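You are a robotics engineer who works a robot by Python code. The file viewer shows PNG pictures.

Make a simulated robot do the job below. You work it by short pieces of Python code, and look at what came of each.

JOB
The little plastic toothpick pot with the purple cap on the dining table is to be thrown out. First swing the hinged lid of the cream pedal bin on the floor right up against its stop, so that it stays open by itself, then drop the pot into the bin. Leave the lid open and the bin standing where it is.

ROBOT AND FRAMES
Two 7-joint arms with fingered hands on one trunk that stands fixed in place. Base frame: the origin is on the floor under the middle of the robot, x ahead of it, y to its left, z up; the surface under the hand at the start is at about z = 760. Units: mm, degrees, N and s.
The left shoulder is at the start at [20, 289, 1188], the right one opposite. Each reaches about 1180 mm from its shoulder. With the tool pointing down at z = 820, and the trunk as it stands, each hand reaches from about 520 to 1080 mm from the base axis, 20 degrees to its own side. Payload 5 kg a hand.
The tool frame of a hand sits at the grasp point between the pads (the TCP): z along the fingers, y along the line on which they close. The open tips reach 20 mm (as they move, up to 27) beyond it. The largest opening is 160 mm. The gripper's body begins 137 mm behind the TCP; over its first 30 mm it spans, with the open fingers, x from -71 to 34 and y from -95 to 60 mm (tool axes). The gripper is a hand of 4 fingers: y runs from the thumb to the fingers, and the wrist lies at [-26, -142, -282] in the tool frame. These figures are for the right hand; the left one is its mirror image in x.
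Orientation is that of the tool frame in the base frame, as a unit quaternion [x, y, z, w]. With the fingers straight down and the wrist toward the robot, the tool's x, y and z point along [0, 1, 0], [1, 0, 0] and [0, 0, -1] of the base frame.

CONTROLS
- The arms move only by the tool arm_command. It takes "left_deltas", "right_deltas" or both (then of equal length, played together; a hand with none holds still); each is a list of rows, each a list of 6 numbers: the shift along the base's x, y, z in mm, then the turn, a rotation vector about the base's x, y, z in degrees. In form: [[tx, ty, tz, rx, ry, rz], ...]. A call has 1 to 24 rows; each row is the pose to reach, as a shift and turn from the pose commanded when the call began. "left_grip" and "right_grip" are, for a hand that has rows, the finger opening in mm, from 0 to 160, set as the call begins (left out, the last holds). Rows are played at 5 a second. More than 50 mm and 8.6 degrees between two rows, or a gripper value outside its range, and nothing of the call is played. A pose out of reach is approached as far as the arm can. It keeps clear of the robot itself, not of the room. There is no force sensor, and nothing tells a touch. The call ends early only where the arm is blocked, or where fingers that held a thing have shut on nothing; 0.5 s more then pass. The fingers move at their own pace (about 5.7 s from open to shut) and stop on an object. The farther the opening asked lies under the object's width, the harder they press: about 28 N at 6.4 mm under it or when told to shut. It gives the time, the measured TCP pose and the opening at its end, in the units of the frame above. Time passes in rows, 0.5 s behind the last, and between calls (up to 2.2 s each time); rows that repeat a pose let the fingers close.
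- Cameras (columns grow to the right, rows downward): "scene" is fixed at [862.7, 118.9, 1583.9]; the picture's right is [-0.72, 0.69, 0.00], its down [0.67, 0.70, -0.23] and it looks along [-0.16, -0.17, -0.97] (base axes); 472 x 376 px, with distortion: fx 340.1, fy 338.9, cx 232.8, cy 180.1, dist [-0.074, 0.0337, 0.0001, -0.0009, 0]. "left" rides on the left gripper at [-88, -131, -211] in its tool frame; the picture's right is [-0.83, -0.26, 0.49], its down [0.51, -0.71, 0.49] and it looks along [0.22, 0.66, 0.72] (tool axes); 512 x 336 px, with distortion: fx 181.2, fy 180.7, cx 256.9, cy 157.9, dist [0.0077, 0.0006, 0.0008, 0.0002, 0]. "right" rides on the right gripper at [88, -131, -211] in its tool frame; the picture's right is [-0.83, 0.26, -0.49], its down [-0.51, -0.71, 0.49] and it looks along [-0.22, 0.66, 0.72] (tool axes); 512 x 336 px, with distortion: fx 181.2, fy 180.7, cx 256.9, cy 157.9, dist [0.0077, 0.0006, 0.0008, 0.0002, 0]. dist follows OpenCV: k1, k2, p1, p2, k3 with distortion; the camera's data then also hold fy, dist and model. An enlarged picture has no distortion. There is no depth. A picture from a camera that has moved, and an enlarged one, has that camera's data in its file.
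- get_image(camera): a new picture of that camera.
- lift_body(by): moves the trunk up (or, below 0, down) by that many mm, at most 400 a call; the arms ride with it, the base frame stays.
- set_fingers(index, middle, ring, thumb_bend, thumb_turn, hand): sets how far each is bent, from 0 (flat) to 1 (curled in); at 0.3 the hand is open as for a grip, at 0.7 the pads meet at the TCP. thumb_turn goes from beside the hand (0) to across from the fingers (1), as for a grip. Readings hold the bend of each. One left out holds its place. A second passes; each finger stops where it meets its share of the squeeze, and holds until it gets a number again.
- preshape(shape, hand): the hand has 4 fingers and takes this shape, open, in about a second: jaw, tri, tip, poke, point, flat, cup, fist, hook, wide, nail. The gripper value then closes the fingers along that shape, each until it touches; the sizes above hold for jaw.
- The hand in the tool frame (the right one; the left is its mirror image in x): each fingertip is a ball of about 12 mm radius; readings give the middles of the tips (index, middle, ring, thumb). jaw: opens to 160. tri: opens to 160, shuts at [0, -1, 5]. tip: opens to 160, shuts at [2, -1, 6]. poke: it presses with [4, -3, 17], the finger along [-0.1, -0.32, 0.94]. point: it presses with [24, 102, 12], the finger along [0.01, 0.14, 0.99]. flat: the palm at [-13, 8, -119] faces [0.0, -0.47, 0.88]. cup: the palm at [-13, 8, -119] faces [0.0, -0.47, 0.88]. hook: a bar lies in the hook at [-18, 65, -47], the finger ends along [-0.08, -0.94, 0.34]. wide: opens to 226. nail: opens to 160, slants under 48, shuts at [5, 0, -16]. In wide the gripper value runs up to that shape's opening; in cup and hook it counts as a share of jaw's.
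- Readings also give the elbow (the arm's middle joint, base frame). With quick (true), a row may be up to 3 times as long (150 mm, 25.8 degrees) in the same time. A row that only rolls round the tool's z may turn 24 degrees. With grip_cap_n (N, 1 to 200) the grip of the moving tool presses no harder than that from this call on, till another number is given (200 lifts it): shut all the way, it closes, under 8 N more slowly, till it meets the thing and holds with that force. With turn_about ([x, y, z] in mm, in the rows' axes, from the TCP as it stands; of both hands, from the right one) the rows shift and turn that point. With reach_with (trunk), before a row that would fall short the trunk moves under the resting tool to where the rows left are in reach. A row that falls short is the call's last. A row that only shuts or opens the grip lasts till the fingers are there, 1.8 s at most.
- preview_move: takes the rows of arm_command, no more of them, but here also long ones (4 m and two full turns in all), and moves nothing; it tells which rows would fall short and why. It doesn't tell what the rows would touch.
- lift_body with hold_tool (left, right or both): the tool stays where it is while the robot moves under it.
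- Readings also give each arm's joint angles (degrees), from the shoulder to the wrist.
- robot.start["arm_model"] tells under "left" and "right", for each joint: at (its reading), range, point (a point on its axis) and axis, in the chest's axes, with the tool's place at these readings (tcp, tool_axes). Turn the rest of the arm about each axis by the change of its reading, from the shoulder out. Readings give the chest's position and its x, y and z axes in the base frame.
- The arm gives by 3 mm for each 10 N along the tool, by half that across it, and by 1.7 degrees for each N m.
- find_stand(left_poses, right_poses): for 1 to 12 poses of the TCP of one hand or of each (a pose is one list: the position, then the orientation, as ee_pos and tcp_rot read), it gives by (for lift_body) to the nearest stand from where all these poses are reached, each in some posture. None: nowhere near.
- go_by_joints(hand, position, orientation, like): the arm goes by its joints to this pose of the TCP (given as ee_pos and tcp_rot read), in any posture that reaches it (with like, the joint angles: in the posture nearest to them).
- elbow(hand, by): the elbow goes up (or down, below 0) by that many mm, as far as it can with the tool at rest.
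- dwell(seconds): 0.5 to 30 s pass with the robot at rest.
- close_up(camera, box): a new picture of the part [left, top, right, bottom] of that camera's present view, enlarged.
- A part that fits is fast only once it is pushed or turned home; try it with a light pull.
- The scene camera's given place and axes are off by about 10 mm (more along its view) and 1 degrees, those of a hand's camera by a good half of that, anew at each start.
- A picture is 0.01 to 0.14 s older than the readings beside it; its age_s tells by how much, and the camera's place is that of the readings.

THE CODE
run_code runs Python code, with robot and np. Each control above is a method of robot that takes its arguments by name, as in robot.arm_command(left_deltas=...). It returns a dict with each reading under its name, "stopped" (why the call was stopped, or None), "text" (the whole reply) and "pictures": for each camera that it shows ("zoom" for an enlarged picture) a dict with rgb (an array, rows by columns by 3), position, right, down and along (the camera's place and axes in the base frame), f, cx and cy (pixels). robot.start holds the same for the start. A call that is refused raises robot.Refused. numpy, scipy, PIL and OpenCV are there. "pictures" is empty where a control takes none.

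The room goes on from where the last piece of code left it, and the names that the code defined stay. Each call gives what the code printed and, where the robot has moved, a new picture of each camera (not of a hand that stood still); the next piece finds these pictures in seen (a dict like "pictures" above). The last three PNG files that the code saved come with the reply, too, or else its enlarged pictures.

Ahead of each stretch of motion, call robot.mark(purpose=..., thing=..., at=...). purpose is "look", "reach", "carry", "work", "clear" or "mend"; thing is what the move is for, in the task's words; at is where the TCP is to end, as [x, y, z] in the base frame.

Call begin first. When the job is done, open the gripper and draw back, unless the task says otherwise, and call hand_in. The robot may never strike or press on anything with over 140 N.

Request:
begin()

```text
The code runs in /workdir/runs/start0.
time: 0.0
left_ee_pos: [697.5, 363.2, 923.3]
left_tcp_rot: [0.707, 0.707, 0.001, 0.001]
left_finger_gap: 159.7
left_shape: jaw
left_bend: [0.3, 0.3, 0.3, 0.3, 0.97]
left_fingertips: [[-10.9, 91.1, 5.5], [18.9, 91.8, 6.2], [48.9, 93.0, -0.7], [0.5, -93.3, 3.4]]
left_joint angles: [145.2, 10.2, -4.4, 111.1, -11.6, 3.3, 0.2]
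left_elbow: [296.1, 370.8, 1529.2]
right_ee_pos: [680.3, -225.1, 996.9]
right_tcp_rot: [0.707, 0.707, 0.0, 0.0]
right_finger_gap: 159.6
right_shape: jaw
right_bend: [0.3, 0.3, 0.3, 0.3, 0.97]
right_fingertips: [[10.8, 91.3, 4.8], [-18.8, 91.7, 5.4], [-48.4, 93.2, -0.4], [-0.6, -92.8, 3.0]]
right_joint angles: [153.3, -3.0, 1.4, 113.9, 8.8, -2.4, -5.2]
right_elbow: [252.6, -265.6, 1567.9]
trunk travel left (down, up): [-189.0, 501.0]
chest position: [-1.6, 10.5, 1189.9]
chest axes: [[1.0, 0.0, 0.0013], [0.0, 1.0, -0.0083], [-0.0013, 0.0083, 1.0]]
at 0 s; pictures: scene, right, left
```

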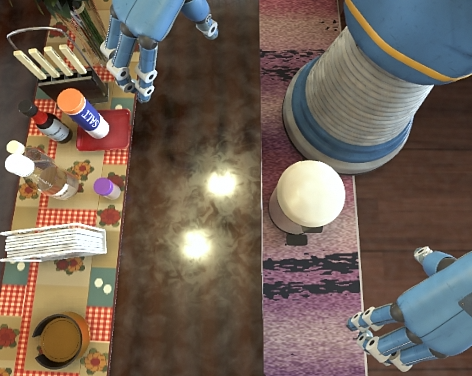

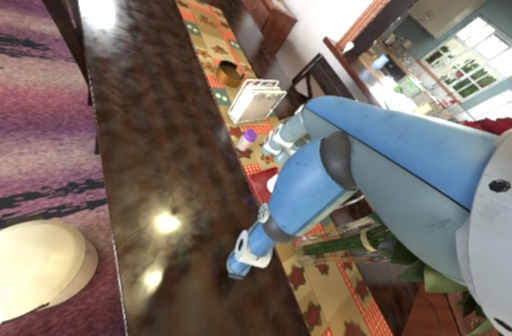

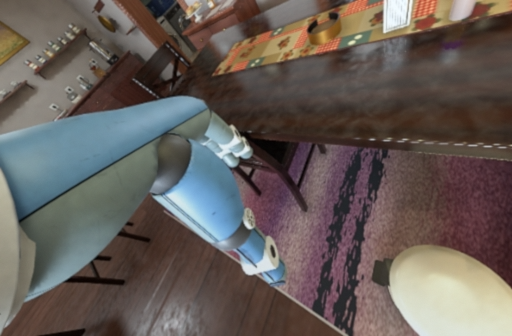

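```python
import json
from PIL import Image
s=robot.start
print(s.keys())
for k,v in s['pictures'].items():
    print(k,{a:(b if a!='rgb' else b.shape) for a,b in v.items()})
print(s['arm_model'])
def save(p,name,sc=1):
    im=Image.fromarray(np.asarray(p['rgb']).astype(np.uint8))
    if sc!=1: im=im.resize((int(im.width*sc),int(im.height*sc)),Image.LANCZOS)
    im.save(name)
z1=robot.close_up(camera='scene',box=[255,145,375,265])['pictures']['zoom']
z2=robot.close_up(camera='scene',box=[70,150,150,230])['pictures']['zoom']
print({a:(b if a!='rgb' else b.shape) for a,b in z1.items()})
save(z1,'z1.png');save(z2,'z2.png');save(s['pictures']['scene'],'s.png',2.5)
```

```text
dict_keys(['stopped', 'text', 'time', 'left_ee_pos', 'left_tcp_rot', 'left_finger_gap', 'left_shape', 'left_bend', 'left_fingertips', 'left_joint angles', 'left_elbow', 'right_ee_pos', 'right_tcp_rot', 'right_finger_gap', 'right_shape', 'right_bend', 'right_fingertips', 'right_joint angles', 'right_elbow', 'trunk travel left (down, up)', 'chest position', 'chest axes', 'pictures', 'arm_model'])
scene {'position': array([ 862.7,  118.9, 1583.9]), 'right': array([-0.7232,  0.6906,  0.    ]), 'down': array([ 0.6715,  0.7032, -0.2336]), 'along': array([-0.1613, -0.169 , -0.9723]), 'f': 340.1, 'cx': 232.8, 'cy': 180.1, 'fy': 338.9, 'dist': array([-0.074 ,  0.0337,  0.0001, -0.0009,  0.    ]), 'model': 'radial', 'age_s': 0.024, 'rgb': (376, 472, 3)}
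right {'position': array([ 550.8, -136.9, 1208.8]), 'right': array([ 0.2588, -0.8343,  0.4868]), 'down': array([-0.7092, -0.5063, -0.4906]), 'along': array([ 0.6558, -0.2183, -0.7228]), 'f': 181.2, 'cx': 256.9, 'cy': 157.9, 'fy': 180.7, 'dist': array([0.0077, 0.0006, 0.0008, 0.0002, 0.    ]), 'model': 'radial', 'age_s': 0.042, 'rgb': (336, 512, 3)}
left {'position': array([ 566.9,  276.6, 1133.6]), 'right': array([-0.2574, -0.835 , -0.4863]), 'down': array([-0.7088,  0.5052, -0.4924]), 'along': array([ 0.6568,  0.218 , -0.7218]), 'f': 181.2, 'cx': 256.9, 'cy': 157.9, 'fy': 180.7, 'dist': array([0.0077, 0.0006, 0.0008, 0.0002, 0.    ]), 'model': 'radial', 'age_s': 0.024, 'rgb': (336, 512, 3)}
{'left': {'at': [145.24, 10.24, -4.38, 111.1, -11.57, 3.27, 0.21], 'range': [[-66.0, 170.0], [-23.0, 147.0], [-147.0, 147.0], [2.0, 144.0], [-164.0, 164.0], [-115.0, 115.0], [-172.0, 172.0]], 'point': [[21.5, 198.4, -1.3], [21.5, 279.2, -0.6], [96.9, 302.2, 107.9], [301.0, 358.5, 341.2], [402.4, 366.7, 250.1], [557.9, 370.4, 16.5], [591.0, 371.1, -27.5]], 'axis': [[0.0, -1.0, -0.0083], [-0.8208, -0.0047, 0.5712], [-0.5621, -0.171, -0.8092], [-0.1639, 0.982, -0.0937], [-0.554, -0.0131, 0.8324], [-0.0031, -0.9998, -0.0178], [-0.6005, -0.0123, 0.7995]], 'slides': [False, False, False, False, False, False, False], 'tcp': [699.9, 348.4, -266.1], 'tool_axes': [[0.0002, 0.9999, 0.0156], [1.0, -0.0002, -0.0016], [-0.0016, 0.0156, -0.9999]]}, 'right': {'at': [153.26, -3.01, 1.42, 113.85, 8.84, -2.4, -5.23], 'range': [[-66.0, 170.0], [-23.0, 147.0], [-147.0, 147.0], [2.0, 144.0], [-164.0, 164.0], [-115.0, 115.0], [-172.0, 172.0]], 'point': [[21.5, -218.1, -4.7], [21.5, -298.9, -5.4], [81.9, -292.8, 114.2], [253.8, -277.7, 377.7], [364.2, -274.8, 297.4], [542.0, -272.7, 80.2], [575.1, -272.0, 36.2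]], 'axis': [[0.0, -1.0, -0.0083], [0.8925, 0.0037, -0.451], [0.4504, 0.0452, 0.8917], [-0.0458, 0.9986, -0.0275], [0.6334, 0.0078, -0.7738], [-0.0734, -0.9948, -0.0701], [0.6006, 0.012, -0.7995]], 'slides': [False, False, False, False, False, False, False], 'tcp': [684.0, -242.0, -201.5], 'tool_axes': [[0.0005, 0.9999, 0.0154], [1.0, -0.0005, -0.0016], [-0.0016, 0.0154, -0.9999]]}}
{'position': array([ 862.7,  118.9, 1583.9]), 'right': array([-0.7232,  0.6906,  0.    ]), 'down': array([ 0.6715,  0.7032, -0.2336]), 'along': array([-0.1613, -0.169 , -0.9723]), 'f': 1046.1, 'cx': -20.8, 'cy': 109.8, 'age_s': 0.024, 'rgb': (376, 472, 3)}
at 0 s; pictures: z1.png, z2.png, s.png
```

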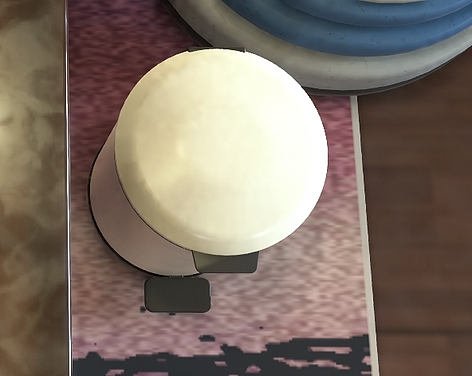

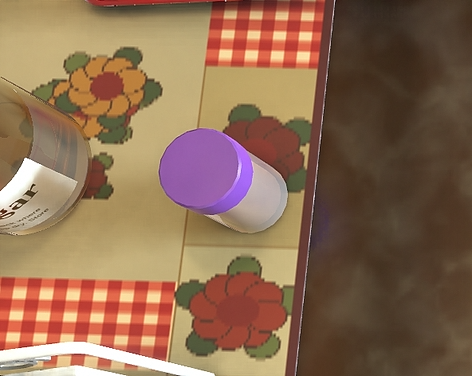

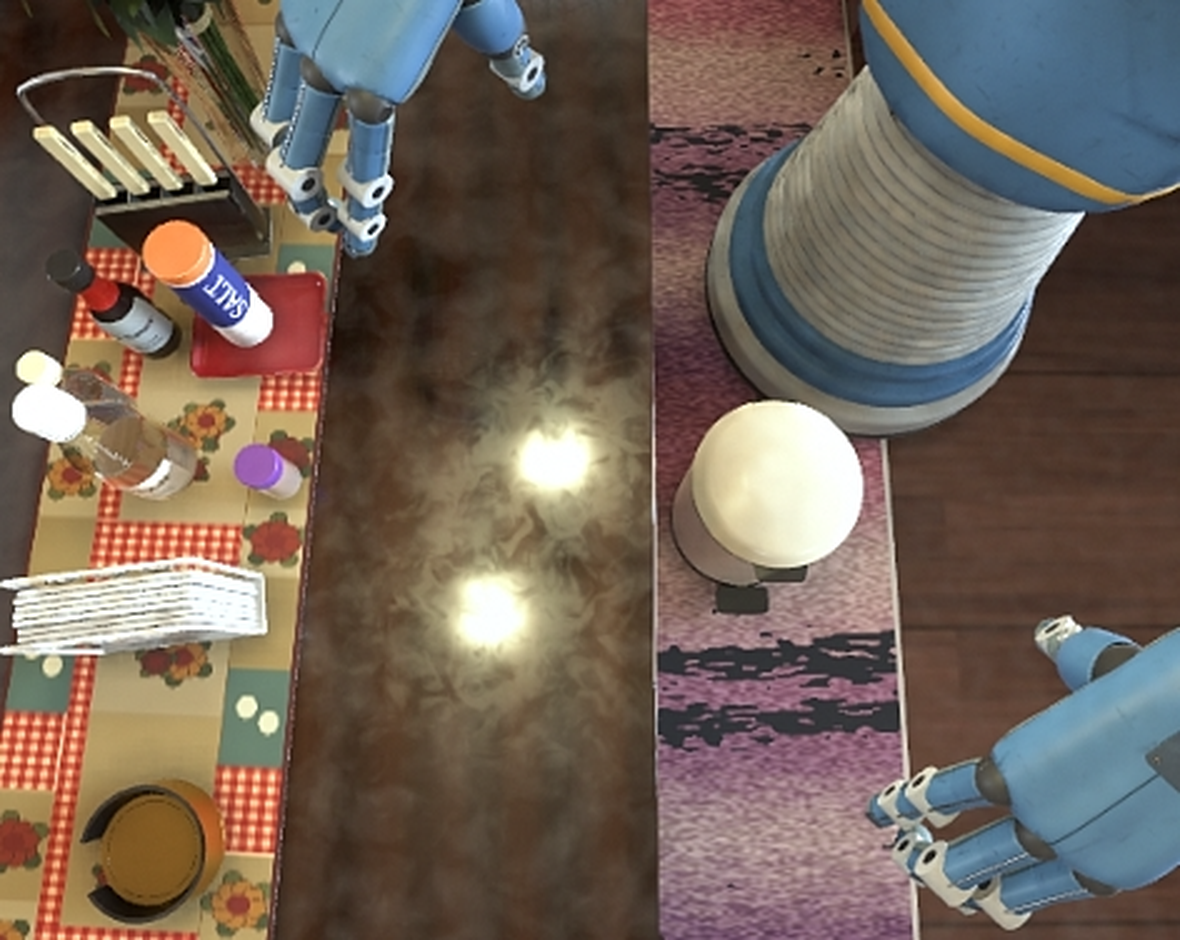

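```python
zl=robot.close_up(camera='left',box=[352,226,512,336])['pictures']['zoom']
zr=robot.close_up(camera='right',box=[0,206,180,336])['pictures']['zoom']
zr2=robot.close_up(camera='right',box=[205,110,295,170])['pictures']['zoom']
for z in (zl,zr,zr2): print({a:(b if a!='rgb' else b.shape) for a,b in z.items()})
save(zl,'zl.png',2);save(zr,'zr.png',2);save(zr2,'zr2.png',2)
```

```text
{'position': array([ 566.9,  276.6, 1133.6]), 'right': array([-0.2574, -0.835 , -0.4863]), 'down': array([-0.7088,  0.5052, -0.4924]), 'along': array([ 0.6568,  0.218 , -0.7218]), 'f': 550.1, 'cx': -266.4, 'cy': -202.5, 'age_s': 0.024, 'rgb': (333, 512, 3)}
{'position': array([ 550.8, -136.9, 1208.8]), 'right': array([ 0.2588, -0.8343,  0.4868]), 'down': array([-0.7092, -0.5063, -0.4906]), 'along': array([ 0.6558, -0.2183, -0.7228]), 'f': 465.8, 'cx': 678.2, 'cy': -121.1, 'age_s': 0.042, 'rgb': (333, 512, 3)}
{'position': array([ 550.8, -136.9, 1208.8]), 'right': array([ 0.2588, -0.8343,  0.4868]), 'down': array([-0.7092, -0.5063, -0.4906]), 'along': array([ 0.6558, -0.2183, -0.7228]), 'f': 1002.7, 'cx': 294.1, 'cy': 265.7, 'age_s': 0.042, 'rgb': (333, 512, 3)}
at 0 s; pictures: zl.png, zr.png, zr2.png
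```

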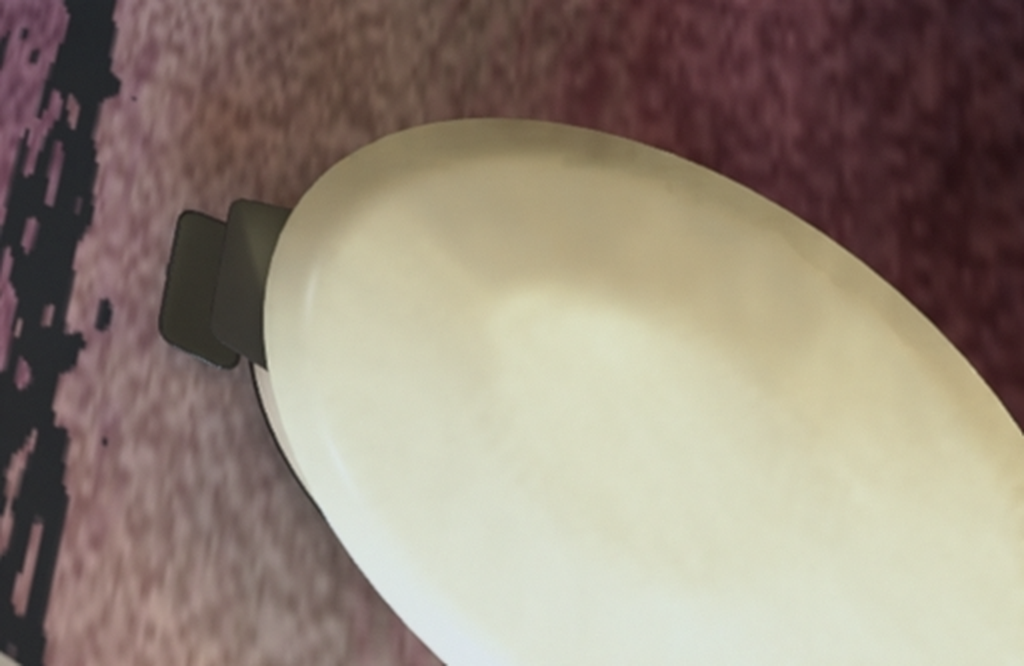

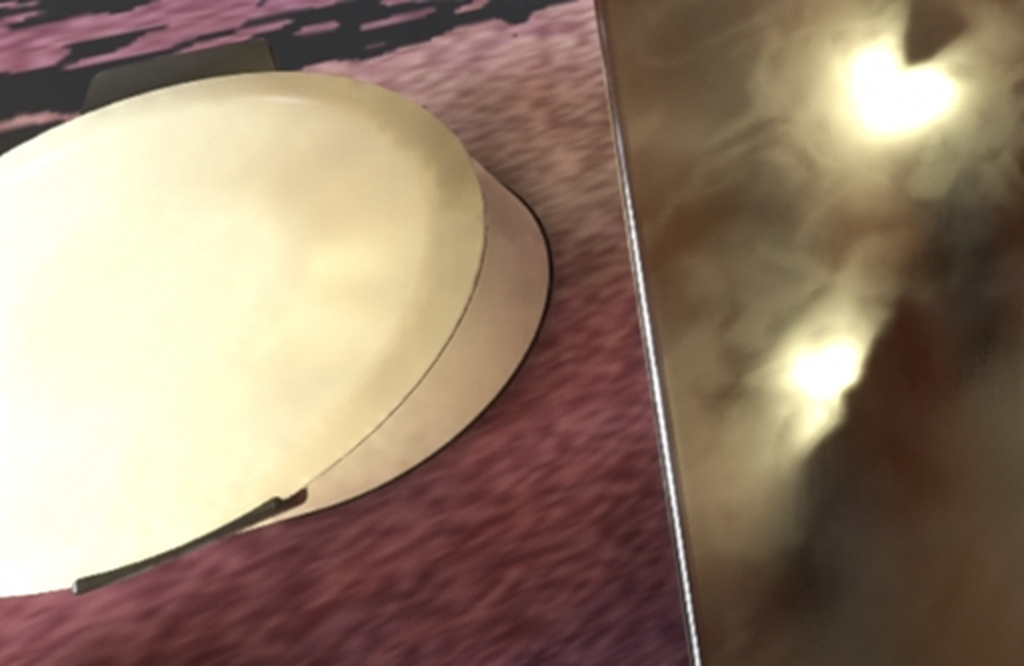

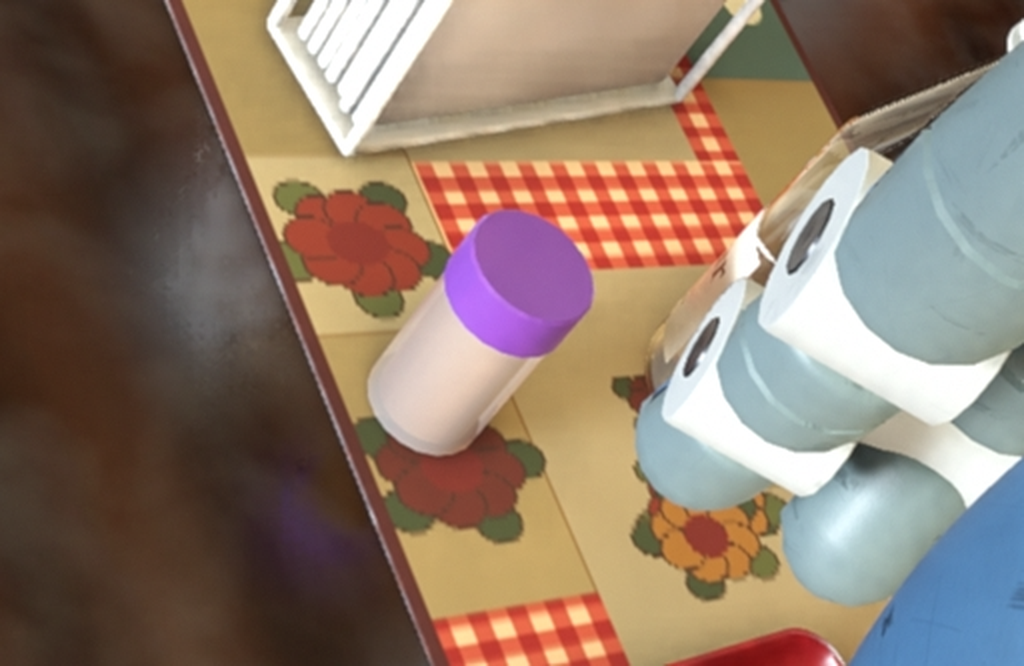

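```python
import cv2
from scipy.spatial.transform import Rotation as Rot
np.set_printoptions(precision=1,suppress=True)
def ray(p,u,v):
    if 'dist' in p and p.get('dist') is not None:
        K=np.array([[p['f'],0,p['cx']],[0,p.get('fy',p['f']),p['cy']],[0,0,1.]])
        x,y=cv2.undistortPoints(np.array([[[u,v]]],float),K,np.array(p['dist']))[0,0]
    else:
        x=(u-p['cx'])/p['f'];y=(v-p['cy'])/p['f']
    d=np.array(p['right'])*x+np.array(p['down'])*y+np.array(p['along'])
    return np.array(p['position'],float),d/np.linalg.norm(d)
def proj(p,P):
    P=np.atleast_2d(P)-p['position']
    c=np.stack([P@p['right'],P@p['down'],P@p['along']],1)
    if 'dist' in p and p.get('dist') is not None:
        K=np.array([[p['f'],0,p['cx']],[0,p.get('fy',p['f']),p['cy']],[0,0,1.]])
        return cv2.projectPoints(c,np.zeros(3),np.zeros(3),K,np.array(p['dist']))[0][:,0]
    return np.stack([p['f']*c[:,0]/c[:,2]+p['cx'],p['f']*c[:,1]/c[:,2]+p['cy']],1)
def tri(*rs):
    A=np.zeros((3,3));b=np.zeros(3)
    for o,d in rs:
        M=np.eye(3)-np.outer(d,d);A+=M;b+=M@o
    P=np.linalg.solve(A,b)
    return P,np.array([np.linalg.norm(np.cross(P-o,d)) for o,d in rs])
def onz(r,z):
    o,d=r;return o+d*(z-o[2])/d[2]
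print('tabA',tri(ray(z1,198,272),ray(zl,116,99.5),ray(zr,134,19)))
print('tabB',tri(ray(z1,256,272),ray(zl,105,171),ray(zr,46,35)))
print('hingeA',tri(ray(z1,188,49),ray(zr,140,253)))
print('hingeB',tri(ray(z1,246,49),ray(zr,38,296)))
print('pedalA',tri(ray(z1,144,312),ray(zl,90,104)))
print('pedalB',tri(ray(z1,211,312),ray(zl,79,168)))
print('pot top',tri(ray(z2,200,168),ray(zr2,267,133)))
for uv in [(114,150),(328,150),(222,48),(222,255)]:
    print(uv,onz(ray(z1,*uv),400))
sc=s['pictures']['scene']
for uv in [(259,0),(261,188),(263,375)]: print('edge',onz(ray(sc,*uv),760))
z3=robot.close_up(camera='scene',box=[275,205,335,255])['pictures']['zoom']
z4=robot.close_up(camera='scene',box=[280,145,340,195])['pictures']['zoom']
zl2=robot.close_up(camera='left',box=[422,0,512,60])['pictures']['zoom']
save(z3,'z3.png',2);save(z4,'z4.png',2);save(zl2,'zl2.png',2)
```

```text
tabA (array([620.9, 221.4, 369.6]), array([ 9.,  7., 13.]))
tabB (array([573.5, 268.1, 377.4]), array([ 8.3,  9. , 14.1]))
hingeA (array([445.7,  27.6, 411.8]), array([5.3, 5.3]))
hingeB (array([399.6,  73.8, 414.4]), array([7.1, 7.1]))
pedalA (array([644.1, 237.9,  40.7]), array([4.6, 4.6]))
pedalB (array([579.4, 300.1,  73.2]), array([3.4, 3.4]))
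pot top (array([ 963.2, -207.7,  835.7]), array([0.8, 0.8]))
(114, 150) [586.8  55.  400. ]
(328, 150) [408.3 225.4 400. ]
(222, 48) [407.1  56.8 400. ]
(222, 255) [584.7 223.6 400. ]
edge [ 295.5 -364.   760. ]
edge [689.4  38.6 760. ]
edge [987.2 347.2 760. ]
at 0 s; pictures: z3.png, z4.png, zl2.png
```

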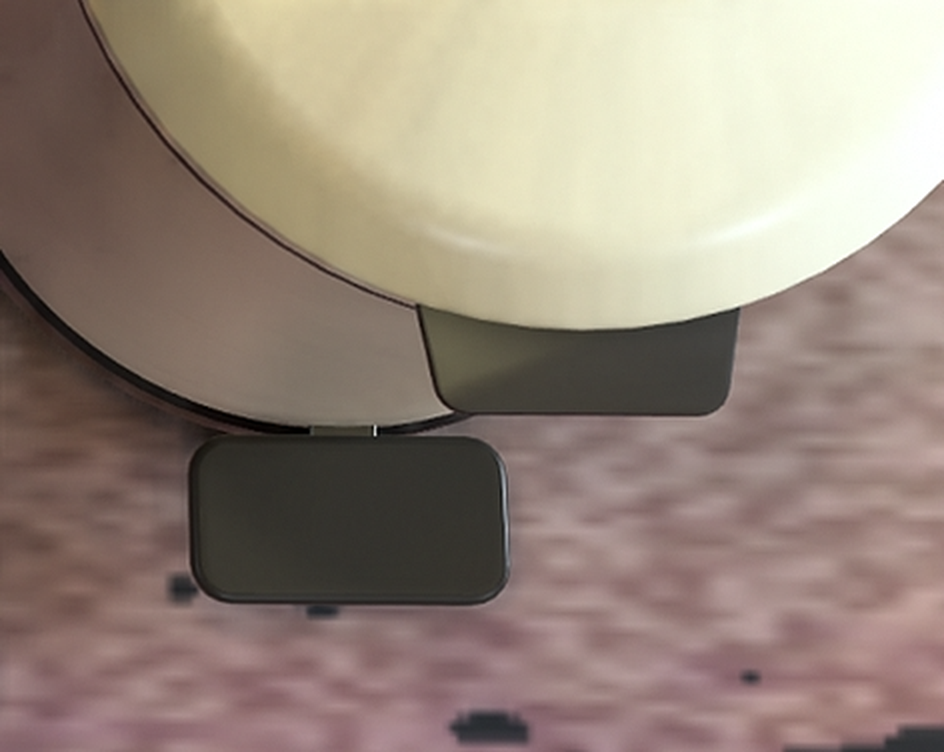

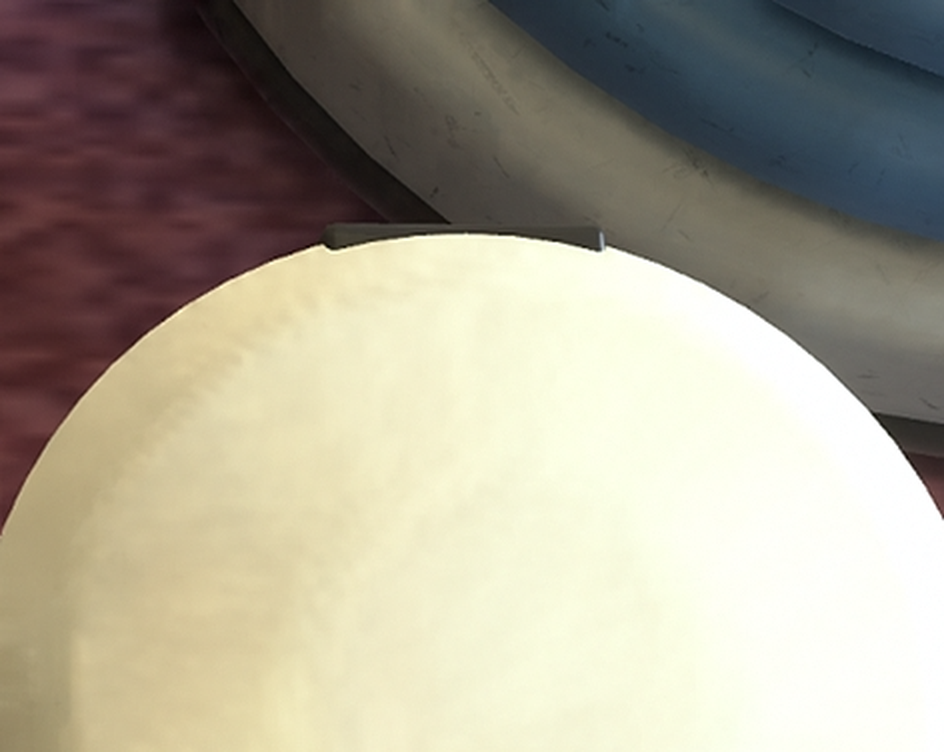

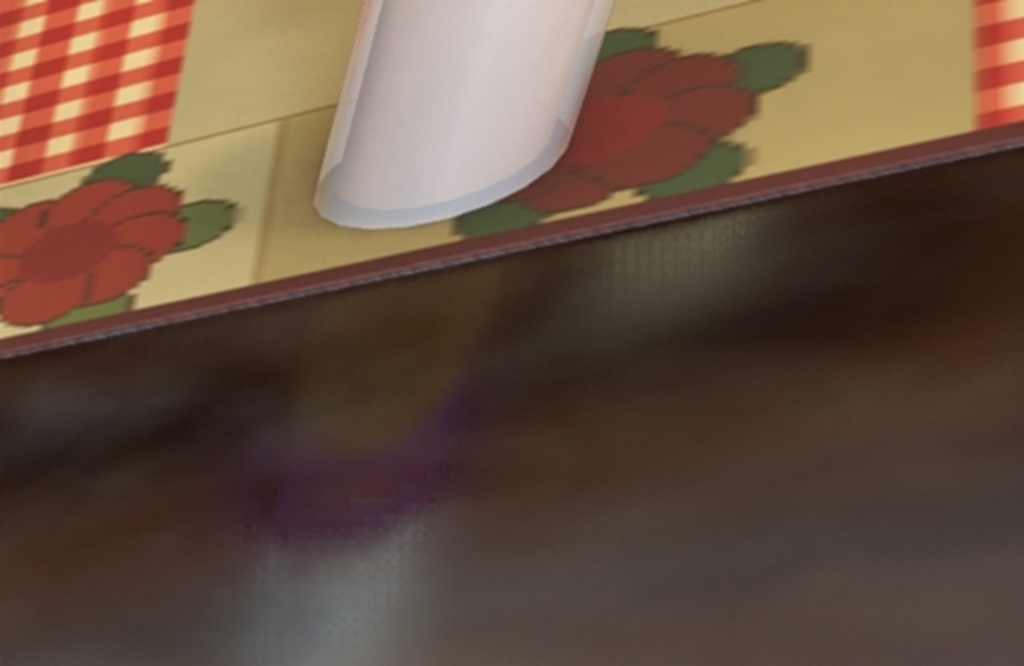

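```python
# keep sharp reference pictures from the start poses for later triangulation
ref={}
ref['L0a']=robot.close_up(camera='left',box=[290,140,512,336])['pictures']['zoom']
ref['L0b']=robot.close_up(camera='left',box=[360,245,440,305])['pictures']['zoom']
ref['L0c']=robot.close_up(camera='left',box=[290,0,512,100])['pictures']['zoom']
ref['R0a']=robot.close_up(camera='right',box=[0,120,140,260])['pictures']['zoom']
ref['R0b']=robot.close_up(camera='right',box=[0,200,85,256])['pictures']['zoom']
ref['R0c']=robot.close_up(camera='right',box=[170,30,330,200])['pictures']['zoom']
ref['S0a']=robot.close_up(camera='scene',box=[245,225,385,375])['pictures']['zoom']
ref['S0c']=robot.close_up(camera='scene',box=[0,130,160,260])['pictures']['zoom']
ref['S0d']=robot.close_up(camera='scene',box=[0,250,160,376])['pictures']['zoom']
robot.mark(purpose='reach',thing='hinged lid of the cream pedal bin',at=[490,375,320])
r=robot.set_fingers(index=0.0,hand='left')
print(r['text'])
```

```text
time: 2.4
left_ee_pos: [699.1, 363.4, 923.5]
left_tcp_rot: [0.707, 0.707, 0.001, 0.001]
left_finger_gap: 183.2
left_shape: fingers
left_bend: [0.24, 0.3, 0.3, 0.29, 0.97]
left_fingertips: [[-15.4, 104.9, 0.1], [18.9, 91.8, 6.2], [48.9, 93.0, -0.7], [0.5, -93.3, 3.4]]
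left_joint angles: [145.0, 10.2, -4.3, 111.0, -11.5, 3.4, 0.2]
left_elbow: [300.2, 372.6, 1528.9]
right_ee_pos: [680.4, -225.1, 996.7]
right_tcp_rot: [0.707, 0.707, 0.0, 0.0]
right_finger_gap: 159.6
right_shape: jaw
right_bend: [0.3, 0.3, 0.3, 0.3, 0.97]
right_fingertips: [[10.8, 91.3, 4.8], [-18.8, 91.7, 5.4], [-48.4, 93.2, -0.4], [-0.6, -92.8, 3.0]]
right_joint angles: [153.3, -3.1, 1.4, 113.9, 8.9, -2.3, -5.2]
right_elbow: [252.7, -263.4, 1571.5]
trunk travel left (down, up): [-189.0, 501.0]
chest position: [-1.7, 10.4, 1189.9]
chest axes: [[1.0, 0.0, 0.0013], [0.0, 1.0, -0.0083], [-0.0013, 0.0083, 1.0]]
at 2 s; pictures: scene, left, 016_zoom.png, 017_zoom.png, 018_zoom.png
```

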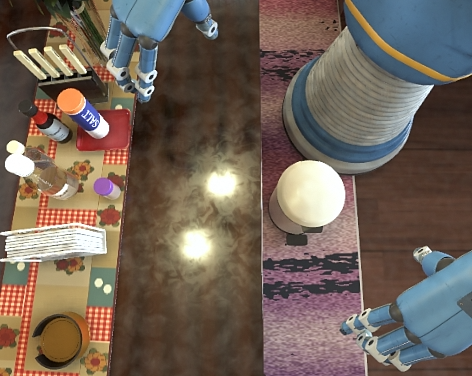

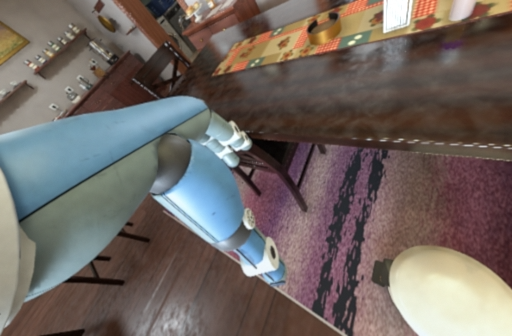

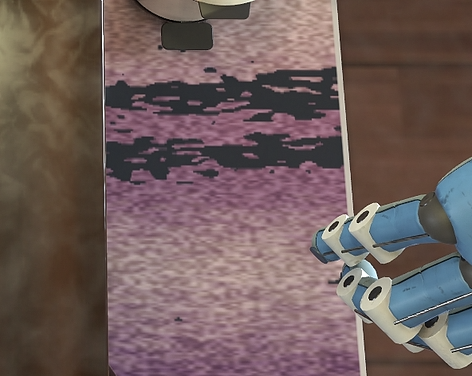

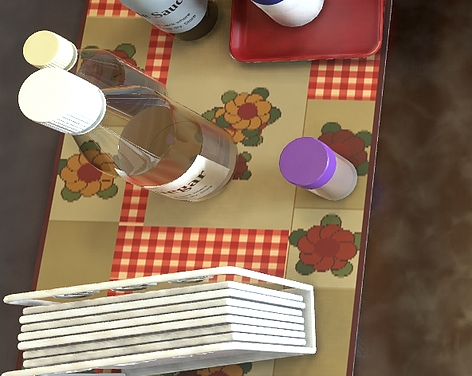

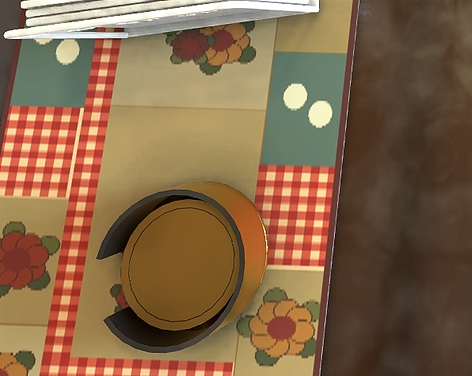

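```python
def ortho(p,z,x0,x1,y0,y1,res):
    xs=np.arange(x0,x1,res);ys=np.arange(y1,y0,-res)
    X,Y=np.meshgrid(xs,ys)
    uv=proj(p,np.stack([X.ravel(),Y.ravel(),np.full(X.size,float(z))],1)).astype(np.float32)
    return cv2.remap(np.asarray(p['rgb']).astype(np.uint8),uv[:,0].reshape(X.shape),uv[:,1].reshape(X.shape),cv2.INTER_CUBIC)
o=[ortho(ref[k],8,500,950,150,600,1) for k in ('S0a','L0a','R0a')]
Image.fromarray(np.hstack(o)).save('o1.png')
o=[ortho(ref[k],762,850,1200,-350,0,0.8) for k in ('S0c','L0c','R0c')]
Image.fromarray(np.hstack(o)).save('o2.png')

def pose(r,h): return np.array(r[h+'_ee_pos'],float),Rot.from_quat(r[h+'_tcp_rot'])
R0=Rot.from_matrix(np.array([[0,1,0],[1,0,0],[0,0,-1.]]).T)
def ori(yaw,tilt,roll=0):  # tilt>0 raises the tool's y (fingers point more ahead)
    return Rot.from_euler('z',yaw,degrees=True)*Rot.from_euler('y',-tilt,degrees=True)*Rot.from_euler('x',roll,degrees=True)*R0
def rows(p0,Rs,poses):
    return [[float(x) for x in list(P-p0)+list((R*Rs.inv()).as_rotvec(degrees=True))] for P,R in poses]
fd=np.array([0.69,0.724,0]);nd=np.array([-0.724,0.69,0]);ez=np.array([0,0,1.])
tipT=np.array([-35,169,-70.])
H=np.array([415,52,395.])
pL,RL=pose(r,'left')
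ps=[]
for a,yaw in [(None,-50),(0,-50),(30,-56),(60,-62),(90,-68),(110,-72)]:
    R=ori(yaw,0)
    T=H+290*fd+80*nd-20*ez if a is None else H+258*(np.cos(np.radians(a))*fd+np.sin(np.radians(a))*ez)
    ps.append((T-R.apply(tipT),R))
print(robot.preview_move(left_deltas=rows(pL,RL,ps))['text'])
```

```text
every row is in reach
left fingertips at the last pose, as now bent (base frame): [[352.0, 54.0, 566.0], [381.0, 77.0, 560.0], [409.0, 85.0, 566.0], [306.0, 247.0, 563.0]]
at 2 s; pictures: scene, o1.png, o2.png
```

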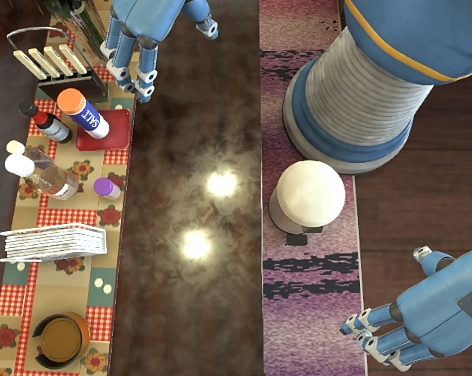

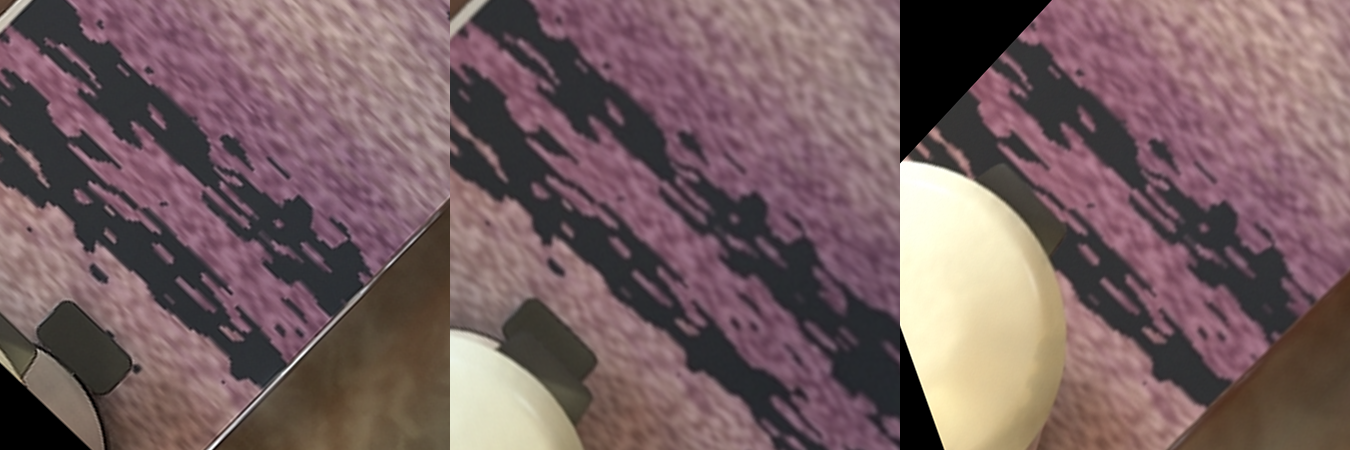

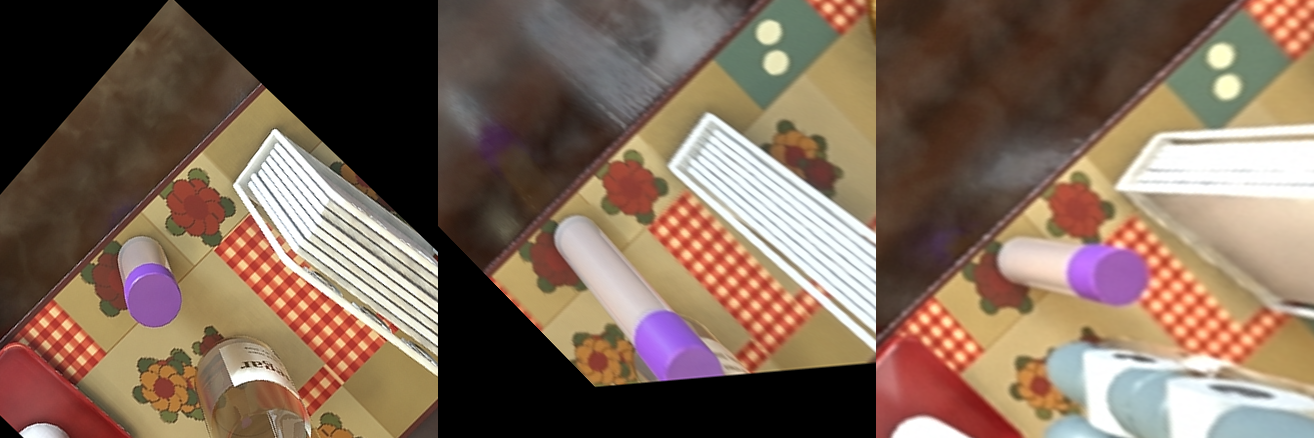

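```python
from scipy.spatial.transform import Slerp
def ease(n):
    t=np.arange(1,n+1)/n
    v=np.minimum(1,np.minimum((np.arange(n)+0.7)/2.7,(n-np.arange(n)-0.3)/2.7))
    return np.cumsum(v)/v.sum()
def line(p0,Ra,p1,Rb,n):
    sl=Slerp([0,1],Rot.concatenate([Ra,Rb]))
    return [(p0+(p1-p0)*t,sl(min(t,1.0))) for t in ease(n)]
cmd={'left':pose(r,'left'),'right':pose(r,'right')}
def go(h,poses,**kw):
    res=robot.arm_command(**{h+'_deltas':rows(*cmd[h],poses)},**kw)
    cmd[h]=poses[-1]
    print(res['stopped'],res['time'],res[h+'_ee_pos'],'aim',poses[-1][0],'rot err',(pose(res,h)[1]*poses[-1][1].inv()).as_rotvec(degrees=True))
    print(res[h+'_finger_gap'],res[h+'_bend'],res[h+'_fingertips'],res[h+'_joint angles'],res[h+'_elbow'],res['chest position'])
    return res
ps=[]
for a,yaw in [(None,-52),(0,-52),(30,-56),(60,-62),(90,-68),(110,-72)]:
    R=ori(yaw,16)
    T=H+280*fd+110*nd-5*ez if a is None else H+258*(np.cos(np.radians(a))*fd+np.sin(np.radians(a))*ez)-(30*ez if a==0 else 0)
    ps.append((T-R.apply(tipT),R))
pv=robot.preview_move(left_deltas=rows(pL,RL,ps));print(pv['text']);print(ps[0][0])
if 'every row is in reach' in pv['text']:
    robot.mark(purpose='reach',thing='hinged lid of the cream pedal bin',at=[float(x) for x in ps[0][0]])
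    r=go('left',line(pL,RL,*ps[0],18))
```

```text
every row is in reach
left fingertips at the last pose, as now bent (base frame): [[358.0, 33.0, 551.0], [388.0, 54.0, 541.0], [416.0, 64.0, 547.0], [315.0, 219.0, 494.0]]
[468.  465.  276.1]
None 6.6 [467.6, 463.6, 272.5] aim [468.  465.  276.1] rot err [-0.1  0.1 -0.1]
185.9 [0.23, 0.3, 0.3, 0.29, 0.97] [[-15.7, 107.0, -1.3], [18.9, 91.8, 6.2], [48.9, 93.0, -0.7], [0.5, -93.3, 3.4]] [45.1, 30.2, 12.7, 35.9, -91.7, 62.8, 18.9] [272.5, 508.2, 885.4] [-1.1, 10.6, 1191.4]
at 7 s; pictures: scene, left
```

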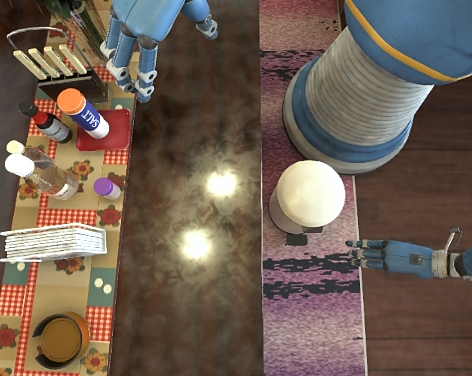

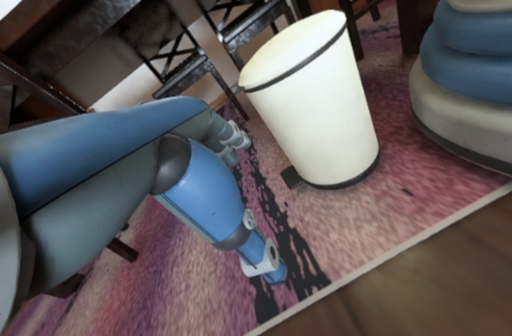

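```python
r1=r
ref['L1']=seen['left']
ref['L1a']=robot.close_up(camera='left',box=[205,0,385,118])['pictures']['zoom']
ref['L1b']=robot.close_up(camera='left',box=[205,60,290,116])['pictures']['zoom']
ref['L1c']=robot.close_up(camera='left',box=[200,60,460,336])['pictures']['zoom']
ref['S1']=robot.close_up(camera='scene',box=[290,205,400,290])['pictures']['zoom']
save(ref['L1a'],'a.png',2);save(ref['L1b'],'b.png',2);save(ref['S1'],'c.png',2)
print({a:(b if a!='rgb' else b.shape) for a,b in ref['L1a'].items()})
```

```text
{'position': array([285.8, 554.5, 439. ]), 'right': array([-0.7, -0.4, -0.5]), 'down': array([ 0.1,  0.7, -0.7]), 'along': array([ 0.7, -0.5, -0.5]), 'f': 512.3, 'cx': 149.0, 'cy': 445.7, 'age_s': 0.042, 'rgb': (333, 512, 3)}
at 7 s; pictures: a.png, b.png, c.png
```

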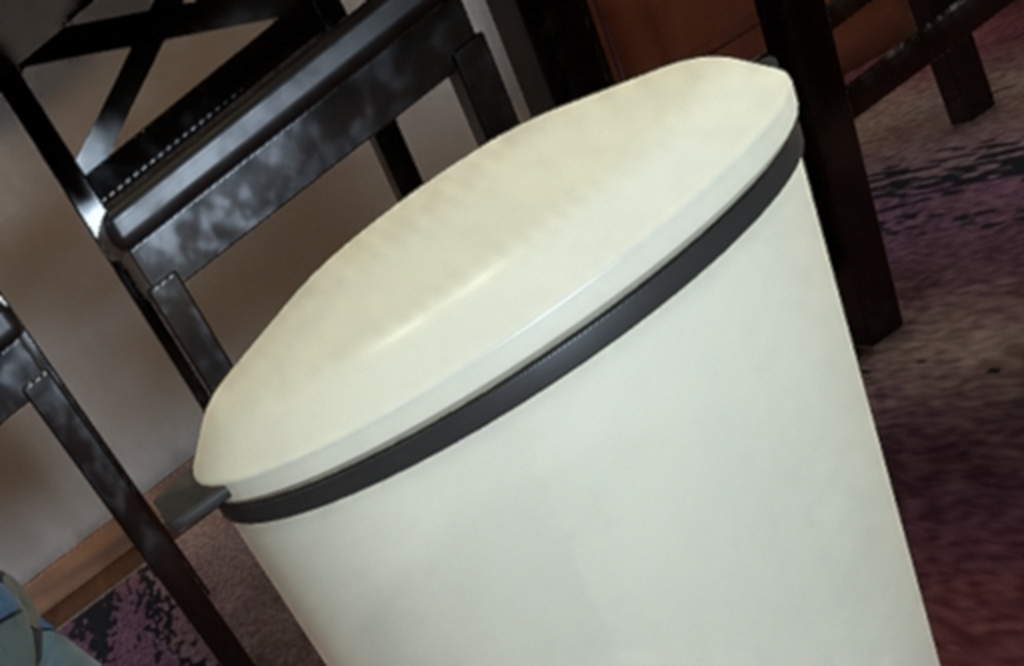

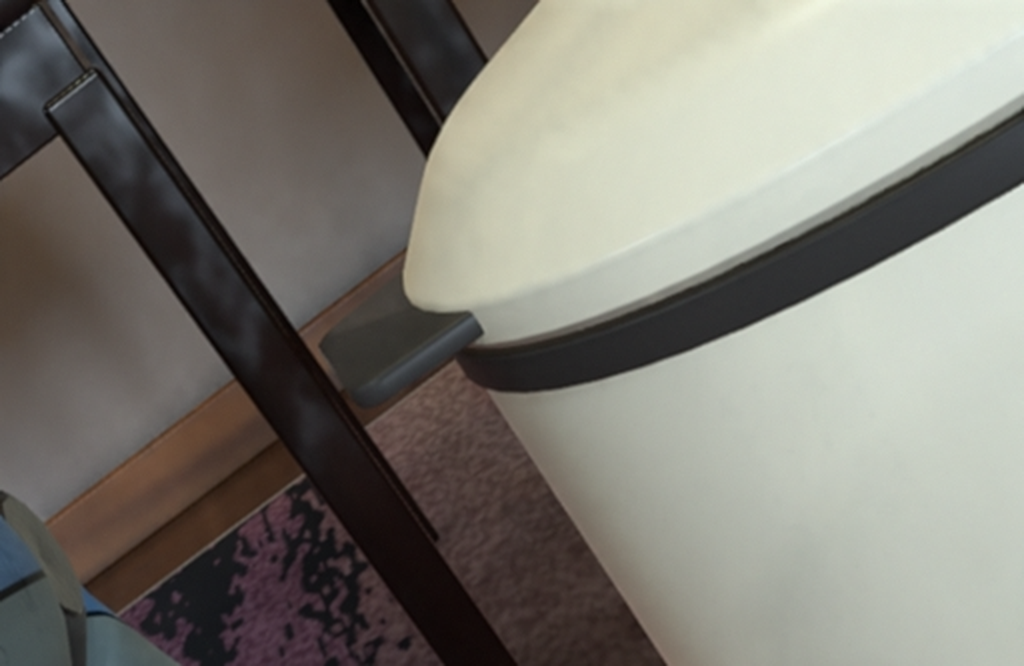

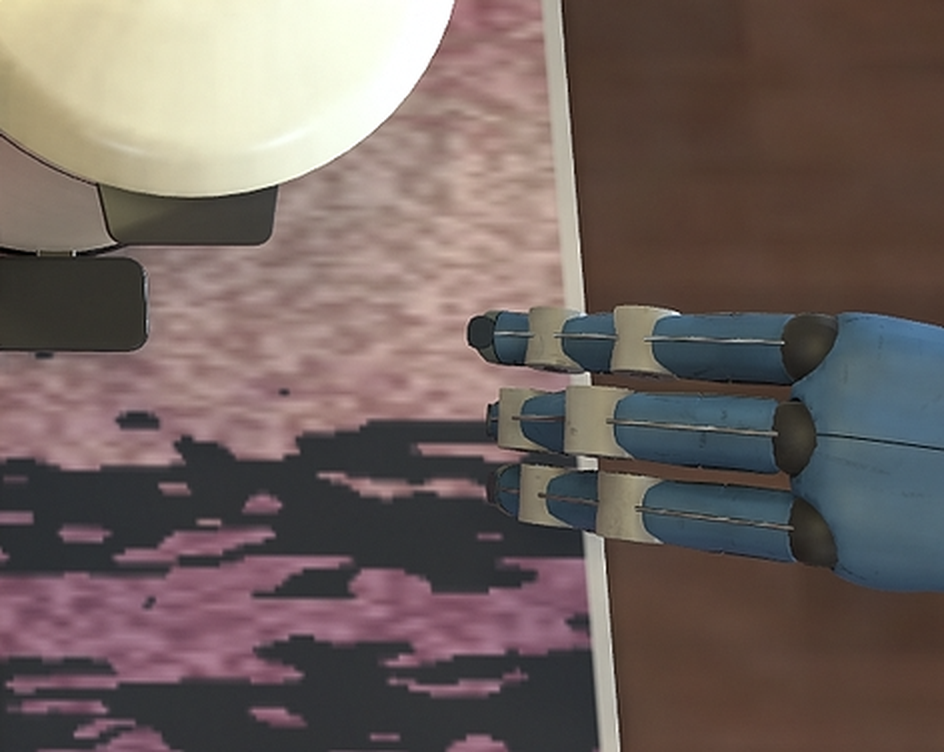

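```python
from scipy.optimize import least_squares
def gray(a):
    g=cv2.cvtColor(a,cv2.COLOR_RGB2GRAY).astype(np.float32)
    return cv2.GaussianBlur(g,(0,0),1.5)
def match(base,others,z,x0,x1,y0,y1,res=1,hw=30,sr=40,step=45,th=0.85):
    ob=ortho(ref[base],z,x0,x1,y0,y1,res);gb=gray(ob)
    oo={k:gray(ortho(ref[k],z,x0,x1,y0,y1,res)) for k in others}
    out=[]
    for v in range(hw+sr,gb.shape[0]-hw-sr,step):
        for u in range(hw+sr,gb.shape[1]-hw-sr,step):
            t=gb[v-hw:v+hw+1,u-hw:u+hw+1]
            if t.min()<3 or t.std()<6: continue
            gx,gy=np.gradient(t);ev=np.linalg.eigvalsh([[np.sum(gx*gx),np.sum(gx*gy)],[np.sum(gx*gy),np.sum(gy*gy)]])
            if ev[0]/ev[1]<0.12: continue
            P=np.array([x0+u*res,y1-v*res,z],float)
            ob_=[(base,proj(ref[base],P)[0])]
            for k,g in oo.items():
                m=cv2.matchTemplate(g[v-hw-sr:v+hw+sr+1,u-hw-sr:u+hw+sr+1],t,cv2.TM_CCOEFF_NORMED)
                _,mx,_,l=cv2.minMaxLoc(m)
                if mx>th and 0<l[0]<2*sr and 0<l[1]<2*sr:
                    ob_.append((k,proj(ref[k],P+np.array([(l[0]-sr)*res,-(l[1]-sr)*res,0]))[0]))
            if len(ob_)>1: out.append((P,ob_))
    return out
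rug=match('L0a',['S0a','R0a','L1c'],8,430,1050,50,700,th=0.82)
run=match('S0c',['L0c','R0c'],762,850,1250,-380,20,res=0.8,hw=22,sr=30,step=25,th=0.8)+match('S0d',['L0c','R0c'],762,1000,1450,-200,250,res=0.8,hw=25,sr=30,step=40,th=0.85)
print(len(rug),[sum(any(o[0]==k for o in m[1]) for m in rug) for k in ['S0a','R0a','L1c']],len(run),[sum(any(o[0]==k for o in m[1]) for m in run) for k in ['L0c','R0c']])
save(ref['L0b'],'a.png',2);save(ref['R0b'],'b.png',2)
Image.fromarray(np.hstack([ortho(ref[k],8,430,1050,50,700,1) for k in ('L0a','L1c')])).save('c.png')
```

```text
98 [78, 71, 57] 108 [94, 73]
at 7 s; pictures: a.png, b.png, c.png
```

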